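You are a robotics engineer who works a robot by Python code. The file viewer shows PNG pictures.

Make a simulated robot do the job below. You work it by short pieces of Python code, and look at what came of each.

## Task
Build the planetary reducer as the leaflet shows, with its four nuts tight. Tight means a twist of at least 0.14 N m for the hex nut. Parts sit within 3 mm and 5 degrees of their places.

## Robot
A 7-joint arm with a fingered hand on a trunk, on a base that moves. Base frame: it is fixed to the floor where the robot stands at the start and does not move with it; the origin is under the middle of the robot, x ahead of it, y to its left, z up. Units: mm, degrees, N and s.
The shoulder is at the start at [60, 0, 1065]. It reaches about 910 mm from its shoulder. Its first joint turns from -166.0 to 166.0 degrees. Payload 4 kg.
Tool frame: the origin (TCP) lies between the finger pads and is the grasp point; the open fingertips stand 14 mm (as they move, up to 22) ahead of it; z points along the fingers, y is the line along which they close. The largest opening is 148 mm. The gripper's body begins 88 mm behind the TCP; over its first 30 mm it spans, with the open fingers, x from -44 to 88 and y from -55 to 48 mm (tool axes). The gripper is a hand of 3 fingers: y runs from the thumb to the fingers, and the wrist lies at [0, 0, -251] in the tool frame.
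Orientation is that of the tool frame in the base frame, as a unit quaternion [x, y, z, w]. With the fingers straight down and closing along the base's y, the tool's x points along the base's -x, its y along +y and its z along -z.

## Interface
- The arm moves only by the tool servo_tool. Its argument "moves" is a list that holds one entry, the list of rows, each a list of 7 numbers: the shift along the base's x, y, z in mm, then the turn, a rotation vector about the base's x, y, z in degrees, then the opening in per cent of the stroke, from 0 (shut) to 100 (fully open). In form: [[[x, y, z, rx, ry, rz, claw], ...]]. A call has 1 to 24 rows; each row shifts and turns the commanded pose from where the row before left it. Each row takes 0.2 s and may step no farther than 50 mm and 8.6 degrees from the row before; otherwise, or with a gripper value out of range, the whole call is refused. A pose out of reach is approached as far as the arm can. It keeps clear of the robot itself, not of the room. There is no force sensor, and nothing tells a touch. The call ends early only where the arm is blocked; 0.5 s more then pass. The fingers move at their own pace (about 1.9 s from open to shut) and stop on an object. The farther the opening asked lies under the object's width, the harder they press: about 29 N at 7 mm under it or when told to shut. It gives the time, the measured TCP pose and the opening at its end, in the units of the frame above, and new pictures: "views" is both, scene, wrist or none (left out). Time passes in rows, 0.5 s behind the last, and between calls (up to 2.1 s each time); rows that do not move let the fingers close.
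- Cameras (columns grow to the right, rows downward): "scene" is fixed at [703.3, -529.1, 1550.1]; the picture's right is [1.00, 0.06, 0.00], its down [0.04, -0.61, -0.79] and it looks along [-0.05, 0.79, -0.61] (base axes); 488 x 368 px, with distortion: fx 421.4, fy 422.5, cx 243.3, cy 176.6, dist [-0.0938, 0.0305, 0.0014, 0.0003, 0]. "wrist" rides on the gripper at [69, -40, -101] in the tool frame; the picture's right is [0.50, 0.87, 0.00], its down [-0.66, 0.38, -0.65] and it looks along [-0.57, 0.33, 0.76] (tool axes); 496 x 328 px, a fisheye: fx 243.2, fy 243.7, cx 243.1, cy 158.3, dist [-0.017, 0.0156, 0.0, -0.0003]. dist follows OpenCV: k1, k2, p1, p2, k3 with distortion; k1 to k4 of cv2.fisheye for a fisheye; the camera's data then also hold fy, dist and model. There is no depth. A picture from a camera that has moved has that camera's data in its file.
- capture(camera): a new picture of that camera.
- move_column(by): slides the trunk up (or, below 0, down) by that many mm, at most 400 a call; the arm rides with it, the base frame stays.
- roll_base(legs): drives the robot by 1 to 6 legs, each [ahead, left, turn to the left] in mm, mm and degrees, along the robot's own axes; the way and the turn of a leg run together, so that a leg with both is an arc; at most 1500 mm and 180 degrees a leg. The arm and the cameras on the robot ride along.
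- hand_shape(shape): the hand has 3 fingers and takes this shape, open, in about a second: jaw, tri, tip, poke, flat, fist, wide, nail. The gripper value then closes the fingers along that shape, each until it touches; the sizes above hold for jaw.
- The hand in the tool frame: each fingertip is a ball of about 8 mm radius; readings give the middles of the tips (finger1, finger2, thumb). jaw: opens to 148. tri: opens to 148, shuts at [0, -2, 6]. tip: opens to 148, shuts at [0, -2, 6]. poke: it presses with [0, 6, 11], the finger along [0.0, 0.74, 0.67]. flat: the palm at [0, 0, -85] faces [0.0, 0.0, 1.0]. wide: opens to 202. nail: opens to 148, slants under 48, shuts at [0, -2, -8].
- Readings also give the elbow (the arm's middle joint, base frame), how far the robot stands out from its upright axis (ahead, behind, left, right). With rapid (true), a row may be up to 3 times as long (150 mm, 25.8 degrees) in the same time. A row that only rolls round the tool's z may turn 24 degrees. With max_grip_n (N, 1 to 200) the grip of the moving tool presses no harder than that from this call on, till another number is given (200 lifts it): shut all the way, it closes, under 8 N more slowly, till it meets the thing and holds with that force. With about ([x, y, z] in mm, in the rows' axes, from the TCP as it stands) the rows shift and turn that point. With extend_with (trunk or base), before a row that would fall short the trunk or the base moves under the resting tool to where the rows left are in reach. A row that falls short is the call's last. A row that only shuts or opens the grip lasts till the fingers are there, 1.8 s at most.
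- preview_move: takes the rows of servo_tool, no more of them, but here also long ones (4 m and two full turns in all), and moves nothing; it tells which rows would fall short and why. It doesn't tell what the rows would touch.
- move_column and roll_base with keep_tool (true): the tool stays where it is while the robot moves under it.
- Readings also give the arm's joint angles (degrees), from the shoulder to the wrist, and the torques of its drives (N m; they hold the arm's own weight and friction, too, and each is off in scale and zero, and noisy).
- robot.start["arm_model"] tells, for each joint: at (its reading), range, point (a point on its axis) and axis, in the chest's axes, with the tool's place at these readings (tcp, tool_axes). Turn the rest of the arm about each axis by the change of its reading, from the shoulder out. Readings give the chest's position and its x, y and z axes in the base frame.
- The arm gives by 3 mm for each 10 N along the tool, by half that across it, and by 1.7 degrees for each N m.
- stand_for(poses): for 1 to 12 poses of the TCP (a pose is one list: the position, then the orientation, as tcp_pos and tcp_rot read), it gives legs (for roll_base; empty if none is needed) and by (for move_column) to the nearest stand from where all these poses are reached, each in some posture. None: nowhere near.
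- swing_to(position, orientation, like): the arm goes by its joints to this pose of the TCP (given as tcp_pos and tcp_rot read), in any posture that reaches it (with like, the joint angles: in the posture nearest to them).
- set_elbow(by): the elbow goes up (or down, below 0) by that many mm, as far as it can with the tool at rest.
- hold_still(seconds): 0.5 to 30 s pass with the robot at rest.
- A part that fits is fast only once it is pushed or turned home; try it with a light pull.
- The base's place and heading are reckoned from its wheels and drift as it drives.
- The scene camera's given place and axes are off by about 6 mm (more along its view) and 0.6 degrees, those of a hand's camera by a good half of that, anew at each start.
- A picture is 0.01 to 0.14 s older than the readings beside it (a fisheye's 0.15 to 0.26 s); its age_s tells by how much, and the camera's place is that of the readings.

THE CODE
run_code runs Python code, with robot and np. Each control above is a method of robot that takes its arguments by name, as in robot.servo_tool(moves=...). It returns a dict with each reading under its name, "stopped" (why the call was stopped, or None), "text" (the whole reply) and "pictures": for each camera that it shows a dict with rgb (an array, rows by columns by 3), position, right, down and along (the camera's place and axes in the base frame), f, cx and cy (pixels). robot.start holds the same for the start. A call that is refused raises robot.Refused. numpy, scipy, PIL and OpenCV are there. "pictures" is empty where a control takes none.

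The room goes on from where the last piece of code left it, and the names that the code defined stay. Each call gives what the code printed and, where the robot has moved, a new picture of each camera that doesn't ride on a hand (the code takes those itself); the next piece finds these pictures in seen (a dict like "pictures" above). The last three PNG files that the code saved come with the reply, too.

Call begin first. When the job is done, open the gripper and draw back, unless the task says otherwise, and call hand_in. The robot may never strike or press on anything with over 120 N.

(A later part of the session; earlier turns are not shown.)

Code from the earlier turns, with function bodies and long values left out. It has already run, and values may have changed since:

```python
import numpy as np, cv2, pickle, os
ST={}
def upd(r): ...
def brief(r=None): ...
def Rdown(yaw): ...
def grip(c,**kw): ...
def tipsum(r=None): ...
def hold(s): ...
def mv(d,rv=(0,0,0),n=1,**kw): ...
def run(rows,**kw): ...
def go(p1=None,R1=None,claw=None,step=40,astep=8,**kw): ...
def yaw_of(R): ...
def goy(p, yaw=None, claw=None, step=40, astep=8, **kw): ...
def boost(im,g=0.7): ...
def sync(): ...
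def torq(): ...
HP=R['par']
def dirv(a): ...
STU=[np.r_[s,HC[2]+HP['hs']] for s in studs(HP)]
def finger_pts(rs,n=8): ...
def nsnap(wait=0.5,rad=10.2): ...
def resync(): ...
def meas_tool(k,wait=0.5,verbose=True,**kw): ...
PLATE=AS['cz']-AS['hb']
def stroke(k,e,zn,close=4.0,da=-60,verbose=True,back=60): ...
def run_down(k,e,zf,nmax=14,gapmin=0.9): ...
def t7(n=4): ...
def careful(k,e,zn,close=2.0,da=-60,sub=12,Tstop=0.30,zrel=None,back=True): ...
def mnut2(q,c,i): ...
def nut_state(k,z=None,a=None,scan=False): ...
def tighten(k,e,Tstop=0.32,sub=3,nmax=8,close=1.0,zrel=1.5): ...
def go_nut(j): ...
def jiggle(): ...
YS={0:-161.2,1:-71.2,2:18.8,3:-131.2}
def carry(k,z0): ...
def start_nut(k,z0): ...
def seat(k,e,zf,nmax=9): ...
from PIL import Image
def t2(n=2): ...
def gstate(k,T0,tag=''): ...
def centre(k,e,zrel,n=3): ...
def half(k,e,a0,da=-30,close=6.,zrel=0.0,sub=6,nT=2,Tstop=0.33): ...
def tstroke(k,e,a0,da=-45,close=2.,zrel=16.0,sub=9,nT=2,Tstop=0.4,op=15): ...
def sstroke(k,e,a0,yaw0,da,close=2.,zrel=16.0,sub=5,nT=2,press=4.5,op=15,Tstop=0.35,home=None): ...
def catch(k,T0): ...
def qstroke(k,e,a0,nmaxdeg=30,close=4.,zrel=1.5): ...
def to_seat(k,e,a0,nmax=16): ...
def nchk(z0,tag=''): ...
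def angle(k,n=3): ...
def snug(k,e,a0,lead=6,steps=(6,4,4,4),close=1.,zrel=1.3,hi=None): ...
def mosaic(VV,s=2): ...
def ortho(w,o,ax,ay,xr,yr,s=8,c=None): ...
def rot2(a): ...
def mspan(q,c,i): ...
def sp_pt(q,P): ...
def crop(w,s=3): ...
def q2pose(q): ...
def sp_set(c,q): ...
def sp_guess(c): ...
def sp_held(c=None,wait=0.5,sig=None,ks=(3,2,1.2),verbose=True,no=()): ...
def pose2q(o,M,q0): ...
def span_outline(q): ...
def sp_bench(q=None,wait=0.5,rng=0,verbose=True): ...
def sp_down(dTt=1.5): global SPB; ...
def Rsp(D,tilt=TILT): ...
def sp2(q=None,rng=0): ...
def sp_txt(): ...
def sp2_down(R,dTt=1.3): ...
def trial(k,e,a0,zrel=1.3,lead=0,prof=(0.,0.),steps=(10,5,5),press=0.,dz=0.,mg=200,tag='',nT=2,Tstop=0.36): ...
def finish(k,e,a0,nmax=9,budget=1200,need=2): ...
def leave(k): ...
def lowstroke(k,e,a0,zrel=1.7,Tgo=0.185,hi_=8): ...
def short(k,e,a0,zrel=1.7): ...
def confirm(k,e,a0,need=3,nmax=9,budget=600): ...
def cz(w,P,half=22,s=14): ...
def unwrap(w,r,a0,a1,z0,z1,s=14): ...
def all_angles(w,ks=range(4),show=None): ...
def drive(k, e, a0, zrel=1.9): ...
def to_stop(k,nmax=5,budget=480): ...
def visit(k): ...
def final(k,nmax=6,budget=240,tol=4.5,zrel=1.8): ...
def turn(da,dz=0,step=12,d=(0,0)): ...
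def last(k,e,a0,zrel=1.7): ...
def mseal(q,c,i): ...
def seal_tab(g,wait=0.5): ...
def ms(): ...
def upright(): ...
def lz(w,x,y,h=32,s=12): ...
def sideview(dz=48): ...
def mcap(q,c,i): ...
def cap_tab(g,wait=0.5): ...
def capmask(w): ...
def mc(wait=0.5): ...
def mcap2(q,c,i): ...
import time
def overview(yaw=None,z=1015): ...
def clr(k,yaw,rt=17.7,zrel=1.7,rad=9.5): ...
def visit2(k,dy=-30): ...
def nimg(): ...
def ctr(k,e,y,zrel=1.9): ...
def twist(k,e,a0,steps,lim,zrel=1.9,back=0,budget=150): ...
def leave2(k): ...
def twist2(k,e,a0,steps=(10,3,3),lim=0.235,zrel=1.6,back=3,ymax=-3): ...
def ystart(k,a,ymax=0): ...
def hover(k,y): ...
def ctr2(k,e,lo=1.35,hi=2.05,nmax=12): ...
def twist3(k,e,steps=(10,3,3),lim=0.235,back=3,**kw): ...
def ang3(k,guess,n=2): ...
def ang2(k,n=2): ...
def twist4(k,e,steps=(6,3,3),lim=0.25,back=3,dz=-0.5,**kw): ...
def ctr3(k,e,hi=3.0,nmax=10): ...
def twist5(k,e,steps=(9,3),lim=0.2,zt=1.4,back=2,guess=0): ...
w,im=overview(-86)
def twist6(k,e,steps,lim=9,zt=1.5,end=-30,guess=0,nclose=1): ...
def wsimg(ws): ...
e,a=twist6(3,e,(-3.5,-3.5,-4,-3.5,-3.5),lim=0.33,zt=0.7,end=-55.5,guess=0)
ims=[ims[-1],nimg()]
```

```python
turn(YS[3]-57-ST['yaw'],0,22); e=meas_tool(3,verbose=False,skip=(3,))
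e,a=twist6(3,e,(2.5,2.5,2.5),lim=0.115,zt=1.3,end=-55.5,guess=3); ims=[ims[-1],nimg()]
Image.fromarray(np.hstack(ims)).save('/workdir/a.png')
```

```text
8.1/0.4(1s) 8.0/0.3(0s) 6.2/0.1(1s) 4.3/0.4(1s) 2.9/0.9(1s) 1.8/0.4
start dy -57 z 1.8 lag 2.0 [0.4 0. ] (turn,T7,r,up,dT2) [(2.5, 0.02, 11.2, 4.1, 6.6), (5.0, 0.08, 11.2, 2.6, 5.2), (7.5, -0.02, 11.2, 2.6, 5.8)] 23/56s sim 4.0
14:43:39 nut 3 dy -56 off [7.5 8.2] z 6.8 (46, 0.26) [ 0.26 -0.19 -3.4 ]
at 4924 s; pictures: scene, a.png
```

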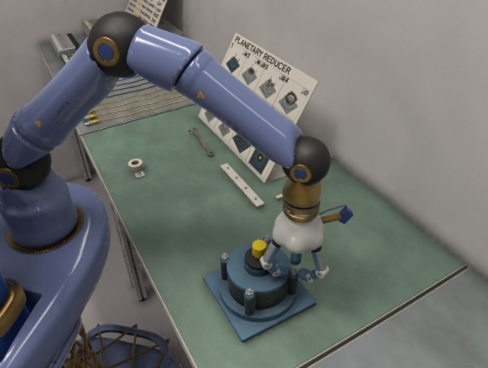

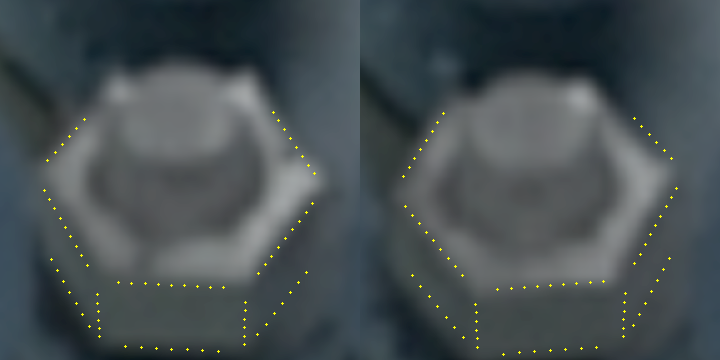

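```python
turn(YS[3]+0-ST['yaw'],0,22); e=meas_tool(3,verbose=False,skip=(3,))
e,a=twist6(3,e,(-9,-4,-4,-4,6,4,4),lim=0.6,zt=0.8,end=-1,guess=3); ims=[ims[-1],nimg()]
Image.fromarray(np.hstack(ims)).save('/workdir/a.png'); Image.fromarray(wsimg(ST['ws'][:6])).save('/workdir/b.png')
```

```text
9.1/1.0(1s) 9.0/0.9(1s) 6.0/0.5(1s) 5.0/0.5(0s) 3.5/1.1(1s) 2.3/0.6
start dy 0 z 2.3 lag 1.6 [-0.6  0.1] (turn,T7,r,up,dT2) [(-9.0, 0.03, 9.5, 0.5, 2.5)] 25/61s sim 2.6
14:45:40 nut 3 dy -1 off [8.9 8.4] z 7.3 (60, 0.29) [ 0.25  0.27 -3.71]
at 4931 s; pictures: scene, a.png, b.png
```

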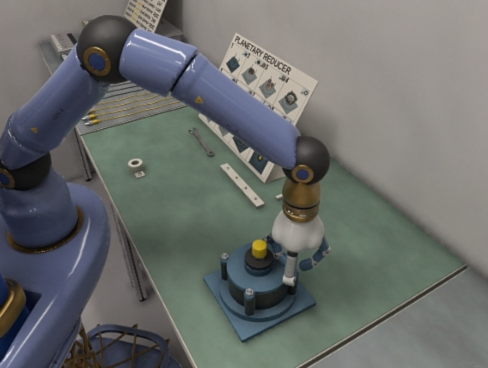

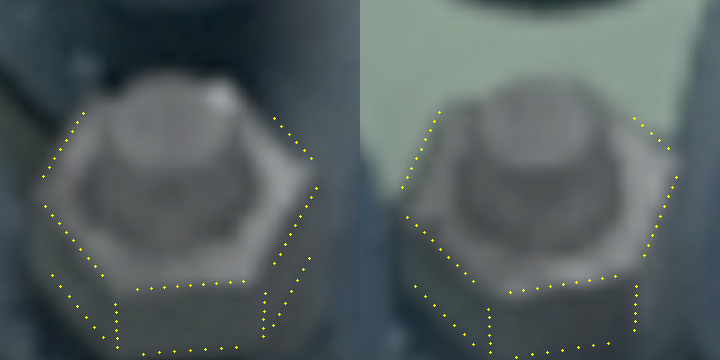

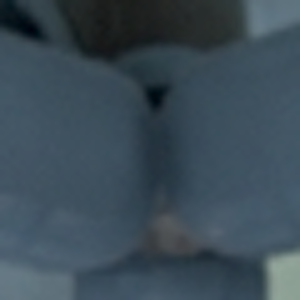

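```python
def twist7(k,e,steps,lim=9,zt=1.0,end=-30,guess=0,hi=2.3,dzs=None,nang=2):
    t0=time.time(); y=ST['yaw']; e=ctr3(k,e,hi=hi); z0=e[2]+STU[k][2]-PLATE; lag=ST['p'][2]-ST['cp'][2]; t1=time.time()-t0; c0=ST['r']['clock']
    d=min(zt-z0,-0.01); pre=[[-0.4*e[0],-0.4*e[1],d,0,0,0,13.],[0,0,-0.01,0,0,0,13.],[0,0,0,0,0,0,0.],[0,0,-1.0,0,0,0,0.]]; ST['claw']=0.; out=[]; p0=ST['p'][2]; T20=torq()[1]; ws=[]
    for i,s in enumerate(steps):
        n=int(max(1,np.ceil(abs(s)/8))); r=run((pre if i==0 else [])+[[0,0,0,0,0,s/n,0.]]*n,max_grip_n=200); ST['yaw']+=s; ws.append(nsnap(0))
        t=np.array(ST['r']['fingertips']); out.append((float(round(ST['yaw']-y,1)),float(torq()[6]),round(float(np.hypot(t[:,0],t[:,1]).mean()),1),round(float(ST['p'][2]-p0),1),round(float(torq()[1]-T20),1)))
        if abs(out[-1][1])>lim or out[-1][2]<9.7: break
    b=YS[k]+end-ST['yaw']; n=int(np.ceil(abs(b)/20+1e-3))
    run([[0,0,2.5,0,0,0,13.],[0,0,5.5,0,0,0,13.]]+[[0,0,0,0,0,b/n,13.]]*n); ST['claw']=13.; ST['yaw']+=b
    print('start dy %.0f z %.1f lag %.1f'%(y-YS[k],z0,lag),np.round(e[:2],1),'(turn,T7,r,up,dT2)',out,'%.0f/%.0fs'%(t1,time.time()-t0),'sim %.1f'%(ST['r']['clock']-c0))
    ST['ws']=ws; return ang3(k,guess,nang)
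e,a=twist7(3,e,(-9,-4,-4,-4,6,4,4),lim=0.6,zt=0.9,end=-1,guess=3); ims=[ims[-1],nimg()]
Image.fromarray(np.hstack(ims)).save('/workdir/a.png'); Image.fromarray(wsimg(ST['ws'][:6])).save('/workdir/b.png')
```

```text
7.8/0.4(1s) 5.7/0.4(1s) 5.3/0.3(0s) 4.2/0.1(1s) 2.9/1.4(1s) 1.8/2.8
start dy -1 z 1.8 lag 1.2 [-2.3 -1.6] (turn,T7,r,up,dT2) [(-9.0, 0.13, 10.0, 3.5, 5.5), (-13.0, 0.12, 10.7, 3.7, 6.5), (-17.0, 0.1, 10.7, 3.7, 6.3), (-21.0, 0.1, 10.9, 3.7, 6.9), (-15.0, 0.09, 10.9, 3.6, 6.9), (-11.0, 0.07, 9.9, 3.5, 6.3), (-7.0, 0.12, 10.1, 3.4, 6.0)] 25/80s sim 6.6
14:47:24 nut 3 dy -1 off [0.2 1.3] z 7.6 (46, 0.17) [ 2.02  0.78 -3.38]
at 4942 s; pictures: scene, a.png, b.png
```

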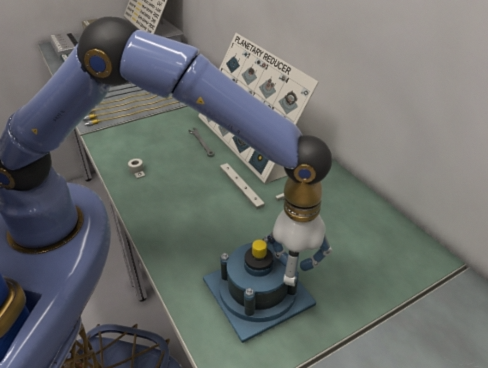

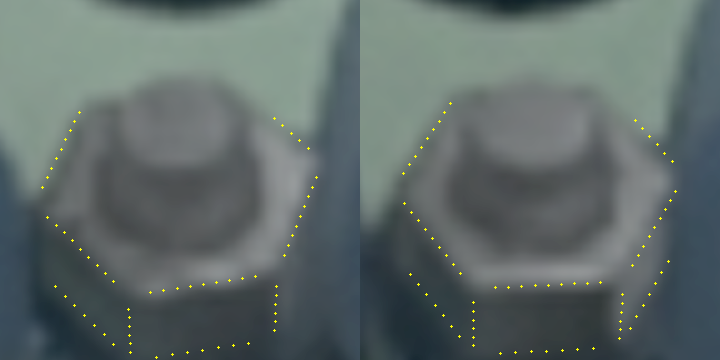

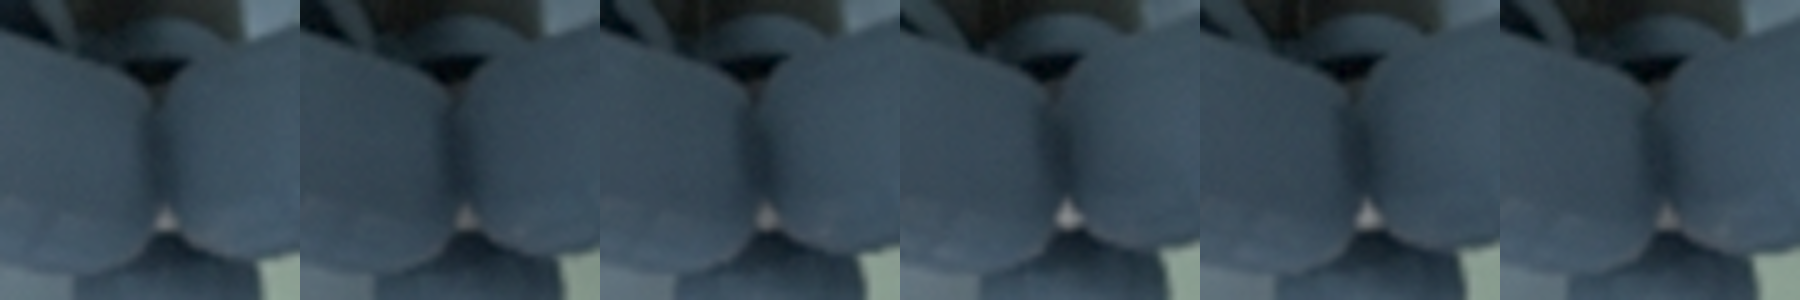

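```python
def ctr4(k,e,lo=0.9,hi=1.9,rmax=0.85,nmax=14,budget=70):
    H=STU[k][2]-PLATE; log=[]; t0=time.time()
    for j in range(nmax):
        z=e[2]+H; r=np.hypot(*e[:2]); log.append('%.1f/%.1f'%(z,r))
        if lo-0.3<=z<=hi and (r<rmax or (time.time()-t0>budget and r<1.4)): break
        dz=(0.0 if z>1.6 else 0.4) if z<=hi else -min(1.8,max(0.4,0.45*(z-1.5)))
        g=0.55 if r>0.45 else 0
        t1=time.time(); mv([-g*e[0],-g*e[1],dz]); log[-1]+='(%.0fs)'%(time.time()-t1); e=meas_tool(k,wait=0,verbose=False,skip=(k,))
    print('   ',' '.join(log)); return e
def twist8(k,e,plan,end=-30,guess=0,nang=1,**kw):
    # plan: list of (steps, limit): goes on to the next phase once |T7| in the phase's direction passes the limit
    t0=time.time(); y=ST['yaw']; e=ctr4(k,e,**kw); z0=e[2]+STU[k][2]-PLATE; lag=ST['p'][2]-ST['cp'][2]; t1=time.time()-t0; c0=ST['r']['clock']
    pre=[[0,0,0,0,0,0,0.]]*2; ST['claw']=0.; out=[]; p0=ST['p'][2]; T20=torq()[1]; ws=[]; bad=False
    for steps,lim in plan:
        for s in steps:
            n=int(max(1,np.ceil(abs(s)/8))); r=run(pre+[[0,0,0,0,0,s/n,0.]]*n,max_grip_n=200); pre=[]; ST['yaw']+=s; ws.append(nsnap(0))
            t=np.array(ST['r']['fingertips']); out.append((float(round(ST['yaw']-y,1)),float(torq()[6]),round(float(np.hypot(t[:,0],t[:,1]).mean()),1),round(float(ST['p'][2]-p0),1),round(float(torq()[1]-T20),1)))
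            bad=out[-1][2]<9.7
            if -np.sign(s)*out[-1][1]>lim or bad: break
        if bad: break
    b=YS[k]+end-ST['yaw']; n=int(np.ceil(abs(b)/20+1e-3))
    run([[0,0,2,0,0,0,13.],[0,0,5,0,0,0,13.]]+[[0,0,0,0,0,b/n,13.]]*n); ST['claw']=13.; ST['yaw']+=b
    print('start dy %.0f z %.1f lag %.1f'%(y-YS[k],z0,lag),np.round(e[:2],1),'(turn,T7,r,up,dT2)',out,'%.0f/%.0fs'%(t1,time.time()-t0),'sim %.1f'%(ST['r']['clock']-c0))
    ST['ws']=ws; ST['out']=out; return ang3(k,guess,nang)
turn(1.5,0); e=meas_tool(3,wait=0,verbose=False,skip=(3,))
e,a=twist8(3,e,[((-6,-3,-3,-3),0.33),((7,4,3),0.13)],end=0,guess=3,nang=2); ims=[ims[-1],nimg()]
Image.fromarray(np.hstack(ims)).save('/workdir/a.png'); Image.fromarray(wsimg(ST['ws'][:6])).save('/workdir/b.png')
```

```text
8.3/3.1(0s) 7.4/1.1(1s) 4.6/0.5(1s) 3.1/1.1(1s) 2.7/1.1(1s) 2.6/0.4(3s) 1.0/1.1(4s) 0.6/0.4(0s) 1.3/0.7
start dy 0 z 1.3 lag 0.9 [0.  0.7] (turn,T7,r,up,dT2) [(-6.0, 0.04, 9.3, 4.3, 5.4)] 46/74s sim 2.8
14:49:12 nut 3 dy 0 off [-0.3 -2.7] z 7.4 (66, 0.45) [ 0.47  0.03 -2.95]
at 4950 s; pictures: scene, a.png, b.png
```

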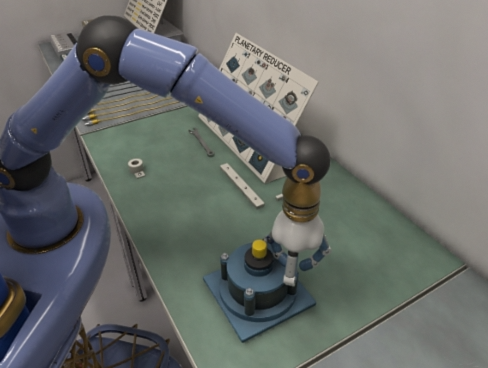

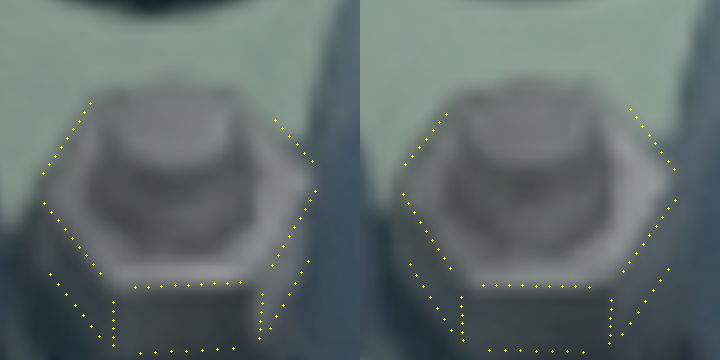

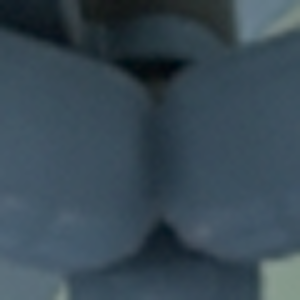

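```python
turn(YS[3]-57-ST['yaw'],0,22); e=meas_tool(3,verbose=False,skip=(3,))
e,a=twist8(3,e,[((-6,-3,-3),0.33),((7,4,3),0.13)],end=-56,guess=3,nang=2,hi=1.8); ims=[ims[-1],nimg()]
Image.fromarray(np.hstack(ims)).save('/workdir/a.png'); Image.fromarray(wsimg(ST['ws'][:6])).save('/workdir/b.png')
```

```text
8.9/1.0(1s) 10.1/3.0(1s) 7.6/2.3(1s) 2.7/2.4(1s) 2.3/2.7(0s) 1.7/1.5(1s) 1.9/0.4(1s) 2.5/1.4(0s) 1.3/1.4(1s) 1.3/0.3
start dy -57 z 1.3 lag 1.0 [ 0.1 -0.2] (turn,T7,r,up,dT2) [(-6.0, 0.04, 11.1, 3.0, 4.2), (-9.0, 0.08, 11.1, 2.7, 4.3), (-12.0, 0.23, 11.0, 2.6, 5.3), (-5.0, 0.1, 10.8, 2.5, 4.0), (-1.0, 0.09, 10.7, 2.5, 4.7), (2.0, 0.02, 10.4, 2.5, 3.7)] 44/117s sim 5.9
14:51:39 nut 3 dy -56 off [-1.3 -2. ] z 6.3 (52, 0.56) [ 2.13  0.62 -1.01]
at 4963 s; pictures: scene, a.png, b.png
```

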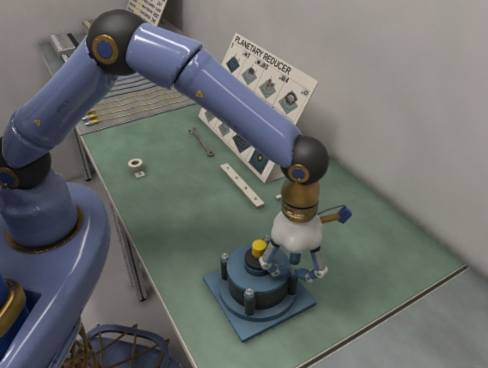

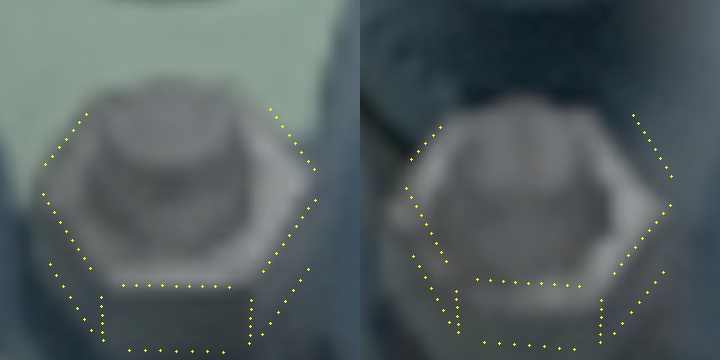

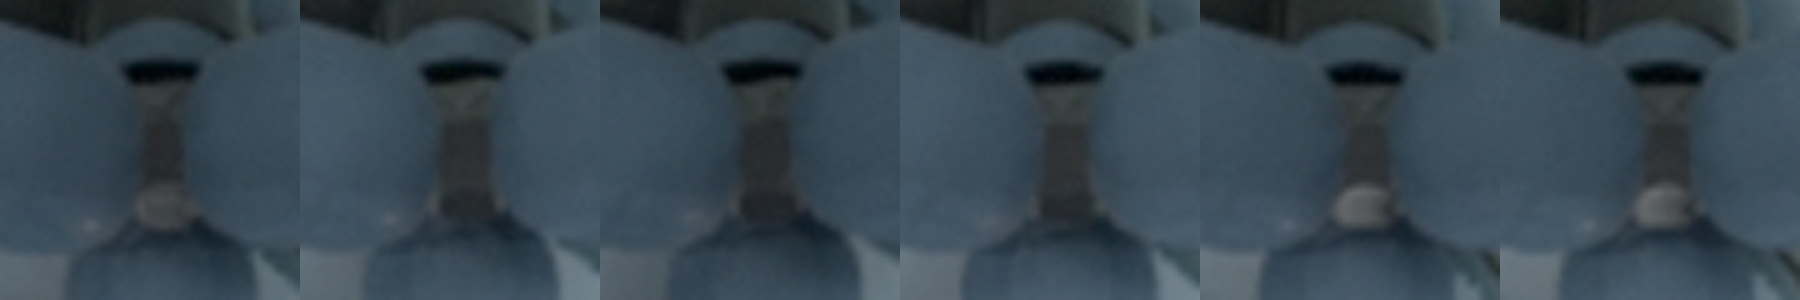

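```python
def twist9(k,e,steps,lim=0.3,end=-30,guess=0,nang=1,push=1.2,**kw):
    t0=time.time(); y=ST['yaw']; e=ctr4(k,e,**kw); z0=e[2]+STU[k][2]-PLATE; lag=ST['p'][2]-ST['cp'][2]; t1=time.time()-t0; c0=ST['r']['clock']
    dz=-max(0.01,min(2.2,push+(1.0-lag)*0.5)); pre=[[0,0,dz,0,0,0,0.],[0,0,0,0,0,0,0.]]; ST['claw']=0.; out=[]; p0=ST['p'][2]; T20=torq()[1]; ws=[]
    for s in steps:
        n=int(max(1,np.ceil(abs(s)/8))); r=run(pre+[[0,0,0,0,0,s/n,0.]]*n,max_grip_n=200); pre=[]; ST['yaw']+=s; ws.append(nsnap(0))
        t=np.array(ST['r']['fingertips']); out.append((float(round(ST['yaw']-y,1)),float(torq()[6]),round(float(np.hypot(t[:,0],t[:,1]).mean()),1),round(float(ST['p'][2]-p0),1),round(float(torq()[1]-T20),1)))
        if out[-1][1]>lim or out[-1][2]<9.7 or out[-1][1]<max(o[1] for o in out)-0.09: break
    b=YS[k]+end-ST['yaw']; n=int(np.ceil(abs(b)/20+1e-3))
    run([[0,0,2-dz,0,0,0,13.],[0,0,5,0,0,0,13.]]+[[0,0,0,0,0,b/n,13.]]*n); ST['claw']=13.; ST['yaw']+=b
    print('start dy %.0f z %.1f lag %.1f dz %.1f'%(y-YS[k],z0,lag,dz),np.round(e[:2],1),'(turn,T7,r,up,dT2)',out,'%.0f/%.0fs'%(t1,time.time()-t0),'sim %.1f'%(ST['r']['clock']-c0))
    ST['ws']=ws; ST['out']=out; return ang3(k,guess,nang)
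turn(YS[3]-1-ST['yaw'],0,22); e,a=ang3(3,0,1); ims=[nimg()]
e,a=twist9(3,e,(-8,-4,-4,-4,-4),end=-1,nang=2,hi=1.7); ims.append(nimg())
Image.fromarray(np.hstack(ims)).save('/workdir/a.png'); Image.fromarray(wsimg(ST['ws'][:6])).save('/workdir/b.png')
```

```text
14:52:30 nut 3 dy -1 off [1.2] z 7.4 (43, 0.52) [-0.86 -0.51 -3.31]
    8.2/1.0(1s) 7.9/0.4(0s) 7.0/0.9(1s) 5.2/0.7(1s) 2.2/0.9(1s) 1.8/0.7(1s) 1.6/1.5(1s) 1.4/1.0(1s) 1.9/0.9(0s) 1.3/0.8
start dy -1 z 1.3 lag 0.6 dz -1.4 [-0.2  0.8] (turn,T7,r,up,dT2) [(-8.0, 0.07, 11.3, -2.0, -2.1), (-12.0, 0.11, 9.8, 0.3, 2.2), (-16.0, 0.06, 10.3, 0.0, 1.6), (-20.0, 0.1, 10.6, 0.0, 1.4), (-24.0, 0.09, 10.6, 0.0, 1.4)] 44/126s sim 4.7
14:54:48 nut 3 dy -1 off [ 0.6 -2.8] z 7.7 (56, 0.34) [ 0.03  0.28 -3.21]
at 4975 s; pictures: scene, a.png, b.png
```

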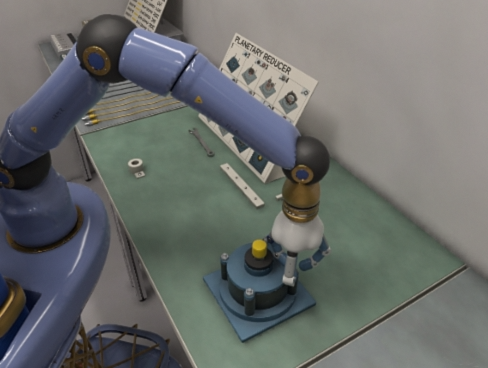

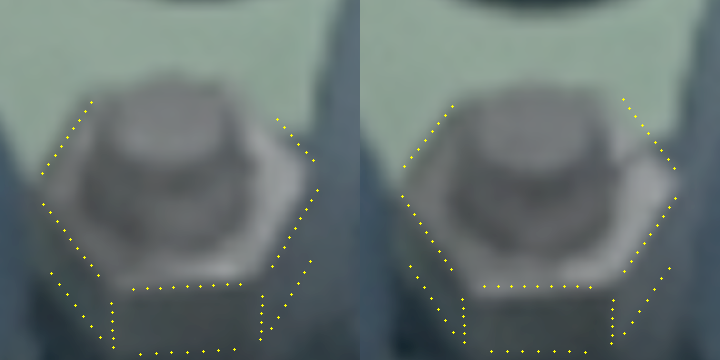

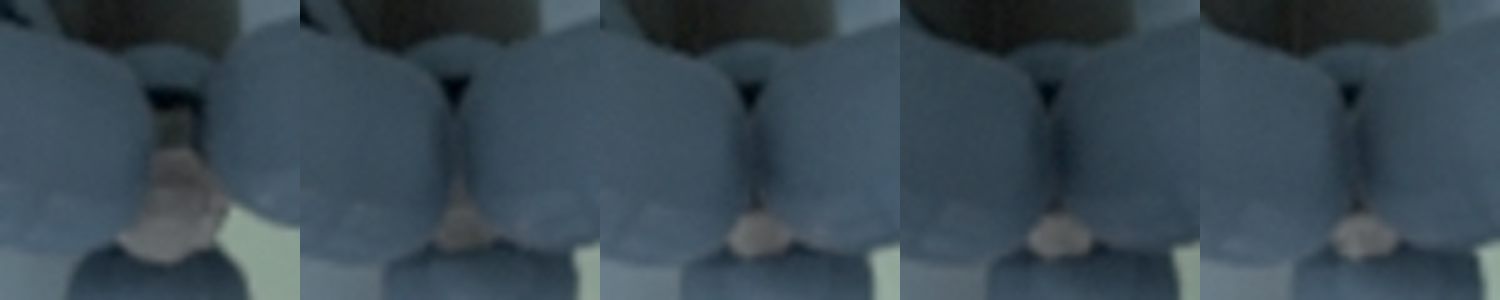

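```python
def ctr4(k,e,lo=1.1,hi=1.85,rmax=0.7,nmax=16,budget=60,bias=0.9):
    H=STU[k][2]-PLATE; log=[]; t0=time.time(); u=dirv(ST['yaw']+30)[:2]; v=np.array([-u[1],u[0]])
    for j in range(nmax):
        z=e[2]+H; f=e[:2]-bias*u; a,b=f@u,f@v; log.append('%.1f/%.1f,%.1f'%(z,a,b)); s=1 if time.time()-t0<budget else 1.5
        if lo-0.3<=z<=hi and -0.5*s<a<0.9*s and abs(b)<rmax*s: break
        dz=(0.0 if z>1.5 else 0.3) if z<=hi else -min(2.2,max(0.4,0.5*(z-1.5)))
        g=0.5 if np.hypot(a,b)>0.4 else 0
        t1=time.time(); mv([-g*f[0],-g*f[1],dz]); log[-1]+='(%.0fs)'%(time.time()-t1); e=meas_tool(k,wait=0,verbose=False,skip=(k,))
    print('   ',' '.join(log)); return e
e,a=twist9(3,e,(-8,-4,-4,-4,-4),end=-1,nang=1,push=0.2,lim=0.27); ims=[ims[-1],nimg()]
Image.fromarray(np.hstack(ims)).save('/workdir/a.png'); Image.fromarray(wsimg(ST['ws'][:6])).save('/workdir/b.png')
```

```text
8.3/-1.2,-0.0(1s) 8.3/-1.2,-0.0(1s) 6.5/-0.7,0.2(1s) 4.3/-0.2,0.5(1s) 1.5/0.2,-0.2
start dy -1 z 1.5 lag 1.7 dz -0.0 [-0.5 -1. ] (turn,T7,r,up,dT2) [(-8.0, 0.18, 11.1, 2.7, 4.1), (-12.0, 0.1, 10.5, 2.6, 4.9), (-16.0, 0.15, 10.8, 2.6, 5.2), (-20.0, 0.13, 10.6, 2.6, 5.4), (-24.0, 0.09, 11.0, 3.0, 4.8)] 23/87s sim 4.9
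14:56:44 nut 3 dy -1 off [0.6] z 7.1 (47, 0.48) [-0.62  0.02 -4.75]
at 4982 s; pictures: scene, a.png, b.png
```

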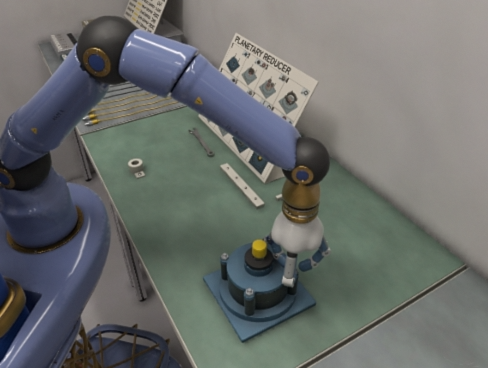

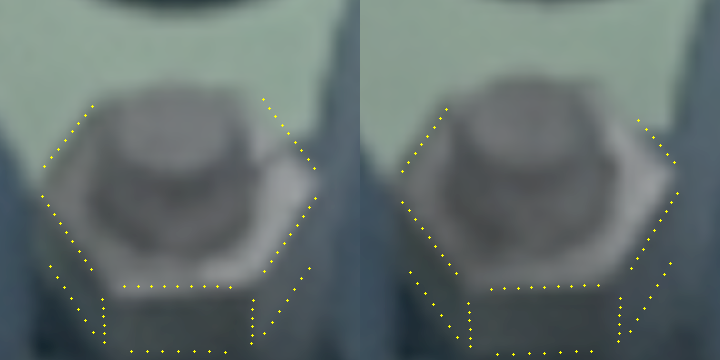

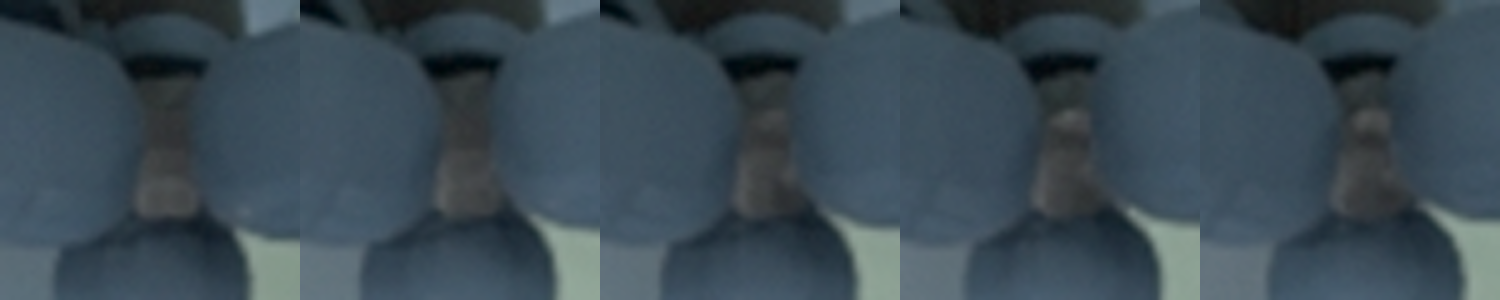

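```python
t0=time.time(); leave2(3); brief()
w,im=overview(-86); Image.fromarray(im).save('/workdir/a.png'); print(time.time()-t0)
```

```text
t 4983.9 p [763.8, -8.9, 1021.1] q [0.917, 0.398, -0.001, -0.001] w 18.9 J [90.8, 35.3, -1.0, 77.4, 0.8, 67.4, 33.6] stop None
14:57 off the stop: {0: (1.9, (71, 0.28)), 1: (2.4, (70, 0.12)), 2: (4.5, (71, 0.26)), 3: (2.6, (64, 0.23))}
26.399519205093384
at 4992 s; pictures: scene, a.png
```

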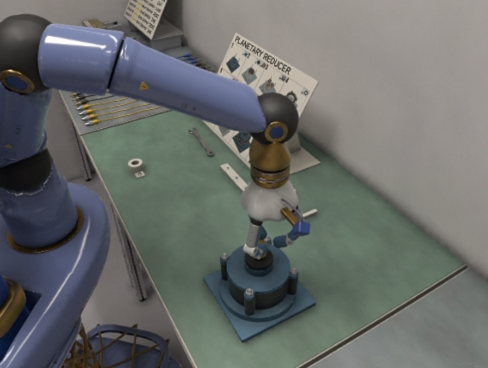

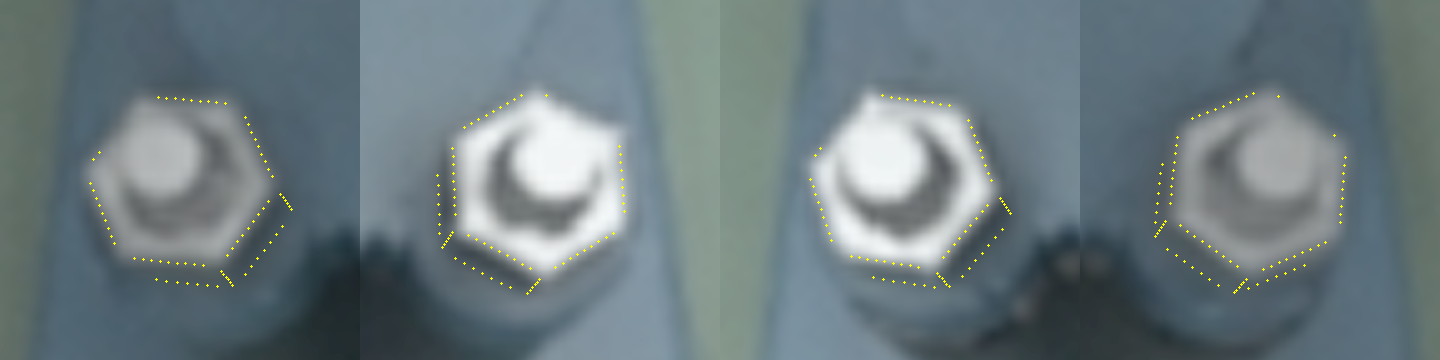

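```python
def twistA(k,e,steps,lim=0.3,end=-30,guess=0,nang=1,d0=-0.8,**kw):
    # steps: (turn,dz)
    t0=time.time(); y=ST['yaw']; e=ctr4(k,e,**kw); z0=e[2]+STU[k][2]-PLATE; lag=ST['p'][2]-ST['cp'][2]; t1=time.time()-t0; c0=ST['r']['clock']
    pre=[[0,0,-0.01,0,0,0,0.],[0,0,d0,0,0,0,0.]]; ST['claw']=0.; out=[]; p0=ST['p'][2]; T20=torq()[1]; ws=[]; Z=d0
    for s,dz in steps:
        n=int(max(1,np.ceil(abs(s)/8))); r=run(pre+[[0,0,dz/n,0,0,s/n,0.]]*n,max_grip_n=200); pre=[]; ST['yaw']+=s; Z+=dz; ws.append(nsnap(0))
        t=np.array(ST['r']['fingertips']); out.append((float(round(ST['yaw']-y,1)),float(torq()[6]),np.round(np.hypot(t[:,0],t[:,1]),1).tolist(),round(float(ST['p'][2]-p0),1),round(float(torq()[1]-T20),1)))
        if r['stopped']:
            Z=0; ST['yaw']=y+((yaw_of(ST['R'])-y+180)%360-180); ST['cR']=Rdown(ST['yaw']); break
        if abs(out[-1][1])>lim or np.mean(out[-1][2])<9.7: break
    b=YS[k]+end-ST['yaw']; n=int(np.ceil(abs(b)/20+1e-3))
    run([[0,0,-Z+0.01,0,0,0,0.],[0,0,2,0,0,0,13.],[0,0,5,0,0,0,13.]]+[[0,0,0,0,0,b/n,13.]]*n); ST['claw']=13.; ST['yaw']+=b
    print('start dy %.0f z %.1f lag %.1f'%(y-YS[k],z0,lag),np.round(e[:2],1),'(turn,T7,r,up,dT2)',out,'%.0f/%.0fs'%(t1,time.time()-t0),'sim %.1f'%(ST['r']['clock']-c0))
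    ST['ws']=ws; ST['out']=out; return ang3(k,guess,nang)
print(yaw_of(ST['R']),ST['yaw'])
e=hover(3,YS[3]+0); ims=[]
e,a=twistA(3,e,((-12,-2.0),(-5,-0.8),(-5,-0.4)),end=-56,nang=1,lim=0.33); ims.append(nimg())
Image.fromarray(np.hstack(ims)).save('/workdir/a.png'); Image.fromarray(wsimg(ST['ws'][:6])).save('/workdir/b.png')
```

```text
-267.082981418716 93.81002830917198
    8.0/-1.6,-0.0(1s) 7.2/-1.5,0.4(1s) 5.4/-0.5,0.8(1s) 2.5/-0.2,-0.1(0s) 1.8/-0.1,-0.5
start dy 0 z 1.8 lag 1.1 [-0.7 -0.7] (turn,T7,r,up,dT2) [(-12.0, 0.13, [12.3, 10.0, 10.4], 0.3, 4.5), (-17.0, -0.03, [9.7, 10.3, 10.6], 0.4, 7.9), (-22.0, 0.07, [12.2, 9.0, 10.6], 0.3, 9.1)] 20/75s sim 4.8
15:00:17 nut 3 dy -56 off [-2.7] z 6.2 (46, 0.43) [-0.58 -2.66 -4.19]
at 5010 s; pictures: scene, a.png, b.png
```

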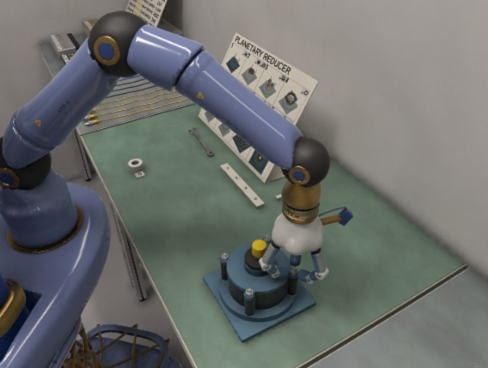

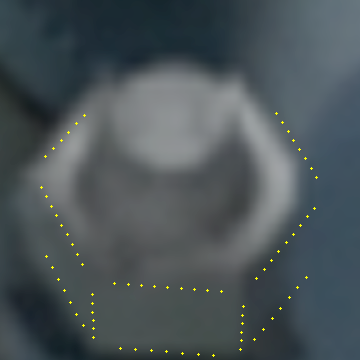

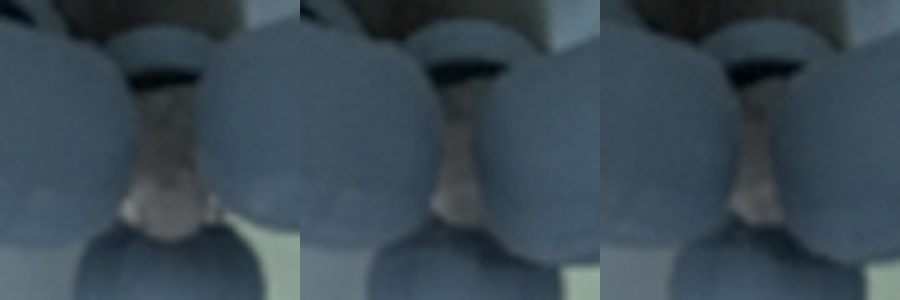

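```python
turn(YS[3]-58-ST['yaw'],0,22); e=meas_tool(3,wait=0,verbose=False,skip=(3,))
e,a=twistA(3,e,((6,-0.01),(4,-0.01)),end=-52,nang=2,lim=0.14,d0=-0.01,guess=5); ims=[nimg()]
Image.fromarray(np.hstack(ims)).save('/workdir/a.png'); Image.fromarray(wsimg(ST['ws'][:6])).save('/workdir/b.png')
```

```text
7.1/0.6,3.5(1s) 6.4/0.2,2.6(1s) 3.6/0.3,-0.2(0s) 2.8/0.2,-0.6(0s) 1.5/-0.2,-0.6
start dy -58 z 1.5 lag -0.9 [-0.9  0.3] (turn,T7,r,up,dT2) [(6.0, -0.03, [13.4, 10.1, 11.0], 1.0, 0.6), (10.0, 0.02, [13.4, 10.1, 11.0], 1.1, 0.4)] 17/45s sim 3.6
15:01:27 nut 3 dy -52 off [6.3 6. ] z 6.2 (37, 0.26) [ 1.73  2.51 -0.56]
at 5017 s; pictures: scene, a.png, b.png
```

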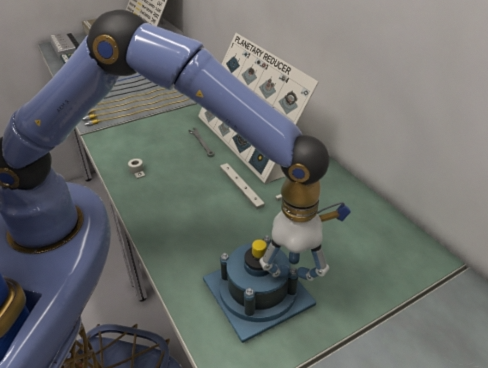

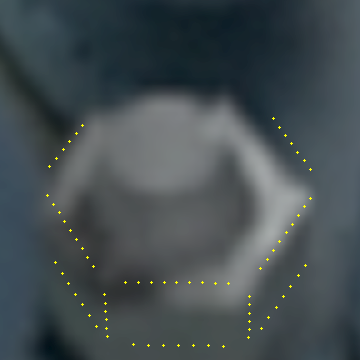

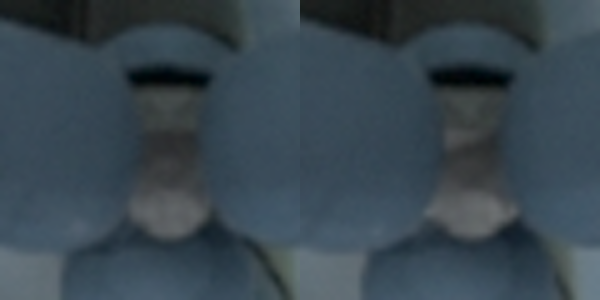

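```python
leave2(3); go(np.r_[ST['cp'][:2],1050],step=20); sync()
upd(robot.hand_shape(shape='tri')); ST['claw']=100; hold(0.5); grip(13.5,max_grip_n=200); print(tipsum())
print(np.round(np.array(finger_pts([18]*3,3)).reshape(-1,3)[:9],1))
for dy in range(30,-91,-10): print(dy,clr(3,YS[3]+dy,18,14),clr(3,YS[3]+dy,13,14))
```

```text
w 19.5 r [ 6.8  7.1 11.3] z [0.8 1.2 1.9]
[[ 31.2  18.  -86. ]
 [ 36.8  21.2 -61.8]
 [ 42.4  24.5 -37.5]
 [ 42.4  24.5 -37.5]
 [ 33.6  19.4 -23.8]
 [ 24.7  14.2 -10. ]
 [ 24.7  14.2 -10. ]
 [ 20.1  11.6  -2.5]
 [ 15.6   9.    5. ]]
30 [ 5.  -0.4 -3.8] [ 7.9  2.3 -0.7]
20 [ 5.6  0.4 -1.3] [8.5 3.  1.4]
10 [7.4 2.8 4.9] [10.   5.1  6.7]
0 [10.3  6.6 12.7] [12.5  8.5 13.7]
-10 [14.  11.5 21.1] [15.8 12.8 21.4]
-20 [18.2 16.8 29.3] [19.5 17.6 29.3]
-30 [22.6 22.2 36.2] [23.3 22.5 36.1]
-40 [18.2 16.8 29.3] [19.5 17.6 29.3]
-50 [14.  11.4 21.1] [15.8 12.8 21.4]
-60 [10.3  6.6 12.7] [12.5  8.4 13.6]
-70 [7.4 2.8 4.8] [10.   5.1  6.6]
-80 [ 5.6  0.4 -1.3] [8.5 3.  1.4]
-90 [ 5.  -0.4 -3.8] [ 7.9  2.3 -0.7]
at 5023 s; pictures: scene
```

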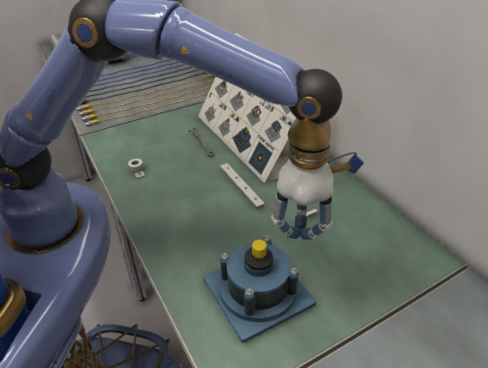

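```python
hold(0.7); print(tipsum(),ST['r']['fingertips'])
if abs(np.hypot(*np.array(ST['r']['fingertips'])[:,:2].T).mean()-18)>1.5:
    grip(25); hold(0.5); print(tipsum()); grip(13.5); hold(0.7); print(tipsum())
def hoverT(k,y):
    s=STU[k]; phi=HP['ha']+90*k
    goy(np.r_[s[:2],1032],y,step=45,astep=8.5); sync()
    goy(np.r_[(s+dirv(phi)*3)[:2],998],step=17); goy(s+[0,0,25],step=14); e=meas_tool(k,verbose=False,skip=(k,))
    u=dirv(y+30)*0.5; mv([-0.8*(e[0]-u[0]),-0.8*(e[1]-u[1]),0.9*(12-e[2])],n=2); return meas_tool(k,wait=0,verbose=False,skip=(k,))
e=hoverT(3,YS[3]+5); print(e,tipsum(),ST['c']['nfit']); e,a=ang3(3,6,1)
Image.fromarray(nimg()).save('/workdir/a.png'); Image.fromarray(ST['w']['rgb']).resize((992,656),Image.BICUBIC).save('/workdir/b.png')
```

```text
w 20.7 r [17.4 16.8 17.4] z [6.5 5.5 6.2] [[15.0, 8.9, 6.5], [-14.2, 9.0, 5.5], [0.5, -17.4, 6.2]]
[ 0.17 -0.32 14.18] w 20.8 r [17.4 16.8 17.4] z [6.5 5.5 6.2] (131, 0.21)
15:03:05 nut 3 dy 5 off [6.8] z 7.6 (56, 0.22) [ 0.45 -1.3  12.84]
at 5029 s; pictures: scene, a.png, b.png
```

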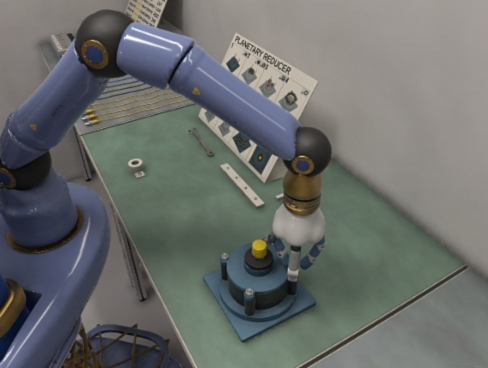

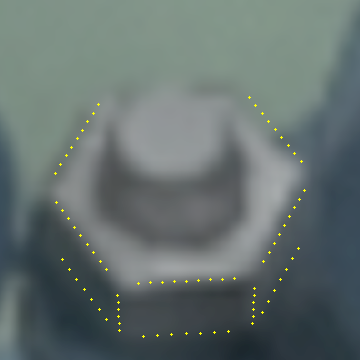

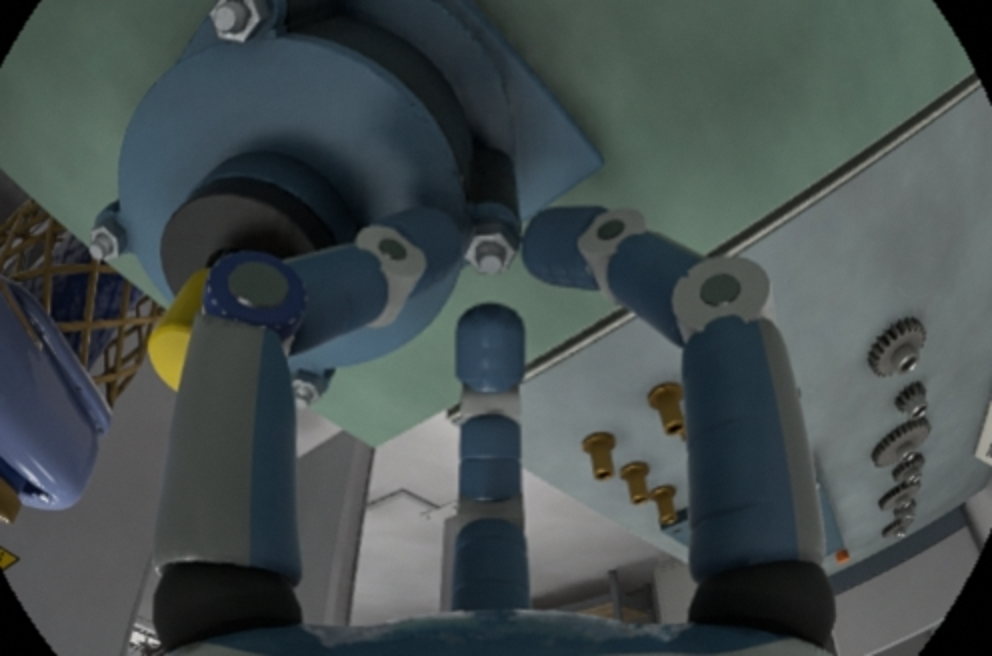

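```python
OP=13.5
def ctrT(k,e,hi=17.6,bias=0.6,nmax=10):
    H=STU[k][2]-PLATE; log=[]; u=dirv(ST['yaw']+30)[:2]; v=np.array([-u[1],u[0]])
    for j in range(nmax):
        z=e[2]+H; f=e[:2]-bias*u; a,b=f@u,f@v; log.append('%.1f/%.1f,%.1f'%(z,a,b))
        if z<=hi and np.hypot(a,b)<0.85+0.05*j: break
        dz=0.0 if z<=hi else -min(4,max(0.5,0.6*(z-16.4)))
        g=0.55 if np.hypot(a,b)>0.4 else 0
        mv([-g*f[0],-g*f[1],dz]); e=meas_tool(k,wait=0,verbose=False,skip=(k,))
    print('   ',' '.join(log)); return e
def twistT(k,e,plan,press=2.5,end=None,guess=0,nang=1,**kw):
    t0=time.time(); y=ST['yaw']; e=ctrT(k,e,**kw); z0=e[2]+STU[k][2]-PLATE; lag=ST['p'][2]-ST['cp'][2]; t1=time.time()-t0; c0=ST['r']['clock']
    d=-(z0-14.2+press-0.5*lag); pre=[[0,0,d/2,0,0,0,OP]]*2+[[0,0,-0.01,0,0,0,OP],[0,0,0,0,0,0,0.]]; ST['claw']=0.; out=[]; p0=ST['p'][2]; T20=torq()[1]; ws=[]; bad=False
    for steps,lim in plan:
        for s in steps:
            n=int(max(1,np.ceil(abs(s)/8))); r=run(pre+[[0,0,0,0,0,s/n,0.]]*n,max_grip_n=200); pre=[]; ST['yaw']+=s; ws.append(nsnap(0))
            t=np.array(ST['r']['fingertips']); out.append((float(round(ST['yaw']-y,1)),float(torq()[6]),np.round(np.hypot(t[:,0],t[:,1]),1).tolist(),'tz %.1f'%t[:,2].mean(),'z %.1f'%(z0+ST['p'][2]-p0),round(float(torq()[1]-T20),1)))
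            if r['stopped']: ST['yaw']=y+((yaw_of(ST['R'])-y+180)%360-180); ST['cR']=Rdown(ST['yaw']); bad=True
            bad=bad or np.mean(out[-1][2])<9.7
            if -np.sign(s)*out[-1][1]>lim or bad: break
        if bad: break
    end=y-YS[k] if end is None else end; b=YS[k]+end-ST['yaw']; n=int(np.ceil(abs(b)/20+1e-3))
    run([[0,0,press,0,0,0,OP],[0,0,4,0,0,0,OP],[0,0,4,0,0,0,OP]]+[[0,0,0,0,0,b/n,OP]]*n); ST['claw']=OP; ST['yaw']+=b
    print('start dy %.0f z %.1f lag %.1f'%(y-YS[k],z0,lag),np.round(e[:2],1),'%.0f/%.0fs'%(t1,time.time()-t0),'sim %.1f'%(ST['r']['clock']-c0)); [print('     ',o) for o in out]
    ST['ws']=ws; ST['out']=out; return ang3(k,guess,nang)
def wsimgT(ws): return np.hstack([cv2.resize(boost(w['rgb'][95:165,209:279]),(300,300),interpolation=cv2.INTER_CUBIC) for w in ws[:6]])
e,a=twistT(3,e,[((-11,-5,-5,-5),0.42)],end=1)
Image.fromarray(nimg()).save('/workdir/a.png'); Image.fromarray(wsimgT(ST['ws'])).save('/workdir/b.png')
```

```text
24.4/0.6,0.6 23.0/0.3,0.4 16.6/-0.5,0.4
start dy 5 z 16.6 lag -0.7 [ 0.4 -0.2] 11/73s sim 3.6
      (-11.0, 0.06, [9.8, 9.5, 7.5], 'tz 5.6', 'z 19.9', 9.6)
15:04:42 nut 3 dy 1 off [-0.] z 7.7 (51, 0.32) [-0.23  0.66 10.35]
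at 5034 s; pictures: scene, a.png, b.png
```

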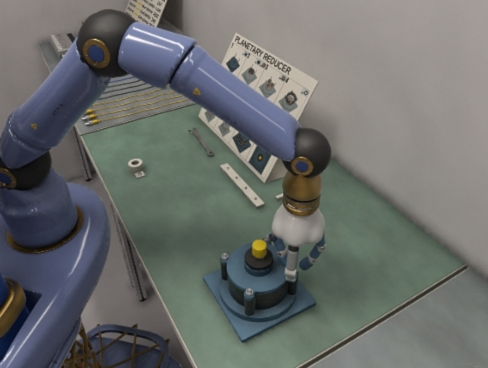

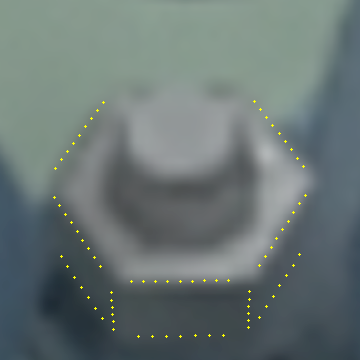

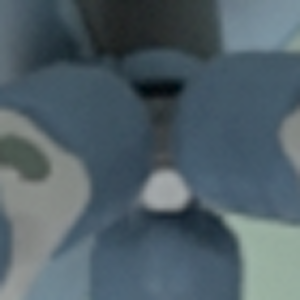

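```python
k=3; t0=time.time(); y=ST['yaw']; e=ctrT(k,e,hi=18.5); z0=e[2]+STU[k][2]-PLATE; lag=ST['p'][2]-ST['cp'][2]; p0=ST['p'][2]; T20=torq()[1]; ws=[]
def rd(tag):
    t=np.array(ST['r']['fingertips']); ws.append(nsnap(0)); print(tag,'yaw %.0f T7 %.2f'%(ST['yaw']-y,torq()[6]),np.round(np.hypot(t[:,0],t[:,1]),1),np.round(t[:,2],1),'z %.1f cmd %.1f dT2 %.1f w %.1f  %.0fs'%(z0+ST['p'][2]-p0,z0+ST['cp'][2]-p0,torq()[1]-T20,ST['r']['gripper_width'],time.time()-t0))
d=-(z0-lag-9.5); run([[0,0,d/2,0,0,0,OP]]*2); rd('down')
run([[0,0,-0.01,0,0,0,c] for c in (9.,6.,6.)]); rd('6')
run([[0,0,0,0,0,-8,6.]]); ST['yaw']-=8; rd('t')
run([[0,0,0,0,0,-6,6.]]); ST['yaw']-=6; rd('t')
run([[0,0,0,0,0,-6,6.]]); ST['yaw']-=6; rd('t')
run([[0,0,4,0,0,0,OP],[0,0,4,0,0,0,OP],[0,0,4,0,0,0,OP],[0,0,0,0,0,y-ST['yaw'],OP]]); ST['yaw']=y
e,a=ang3(3,0,1)
Image.fromarray(nimg()).save('/workdir/a.png'); Image.fromarray(wsimgT(ws)).save('/workdir/b.png')
```

```text
21.9/-1.2,-0.3 21.4/-1.0,-0.1 17.2/-0.0,0.3
down yaw 0 T7 0.01 [17.8 16.8 16.5] [4.8 5.6 4.5] z 15.3 cmd 9.5 dT2 6.9 w 21.6  28s
6 yaw 0 T7 0.08 [10.2  8.9  8.7] [2.  1.3 1.4] z 15.2 cmd 9.5 dT2 7.1 w 18.9  50s
t yaw -8 T7 0.14 [9.7 8.6 8.7] [1.8 1.8 1.4] z 15.5 cmd 9.5 dT2 8.1 w 18.4  60s
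t yaw -14 T7 0.18 [9.7 8.6 8.7] [1.8 1.8 1.4] z 16.9 cmd 9.5 dT2 8.6 w 18.2  70s
t yaw -20 T7 0.17 [9.7 9.4 8.7] [1.8 2.4 1.4] z 17.1 cmd 9.5 dT2 8.0 w 18.1  80s
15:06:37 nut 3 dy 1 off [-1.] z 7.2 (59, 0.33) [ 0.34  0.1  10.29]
at 5041 s; pictures: scene, a.png, b.png
```

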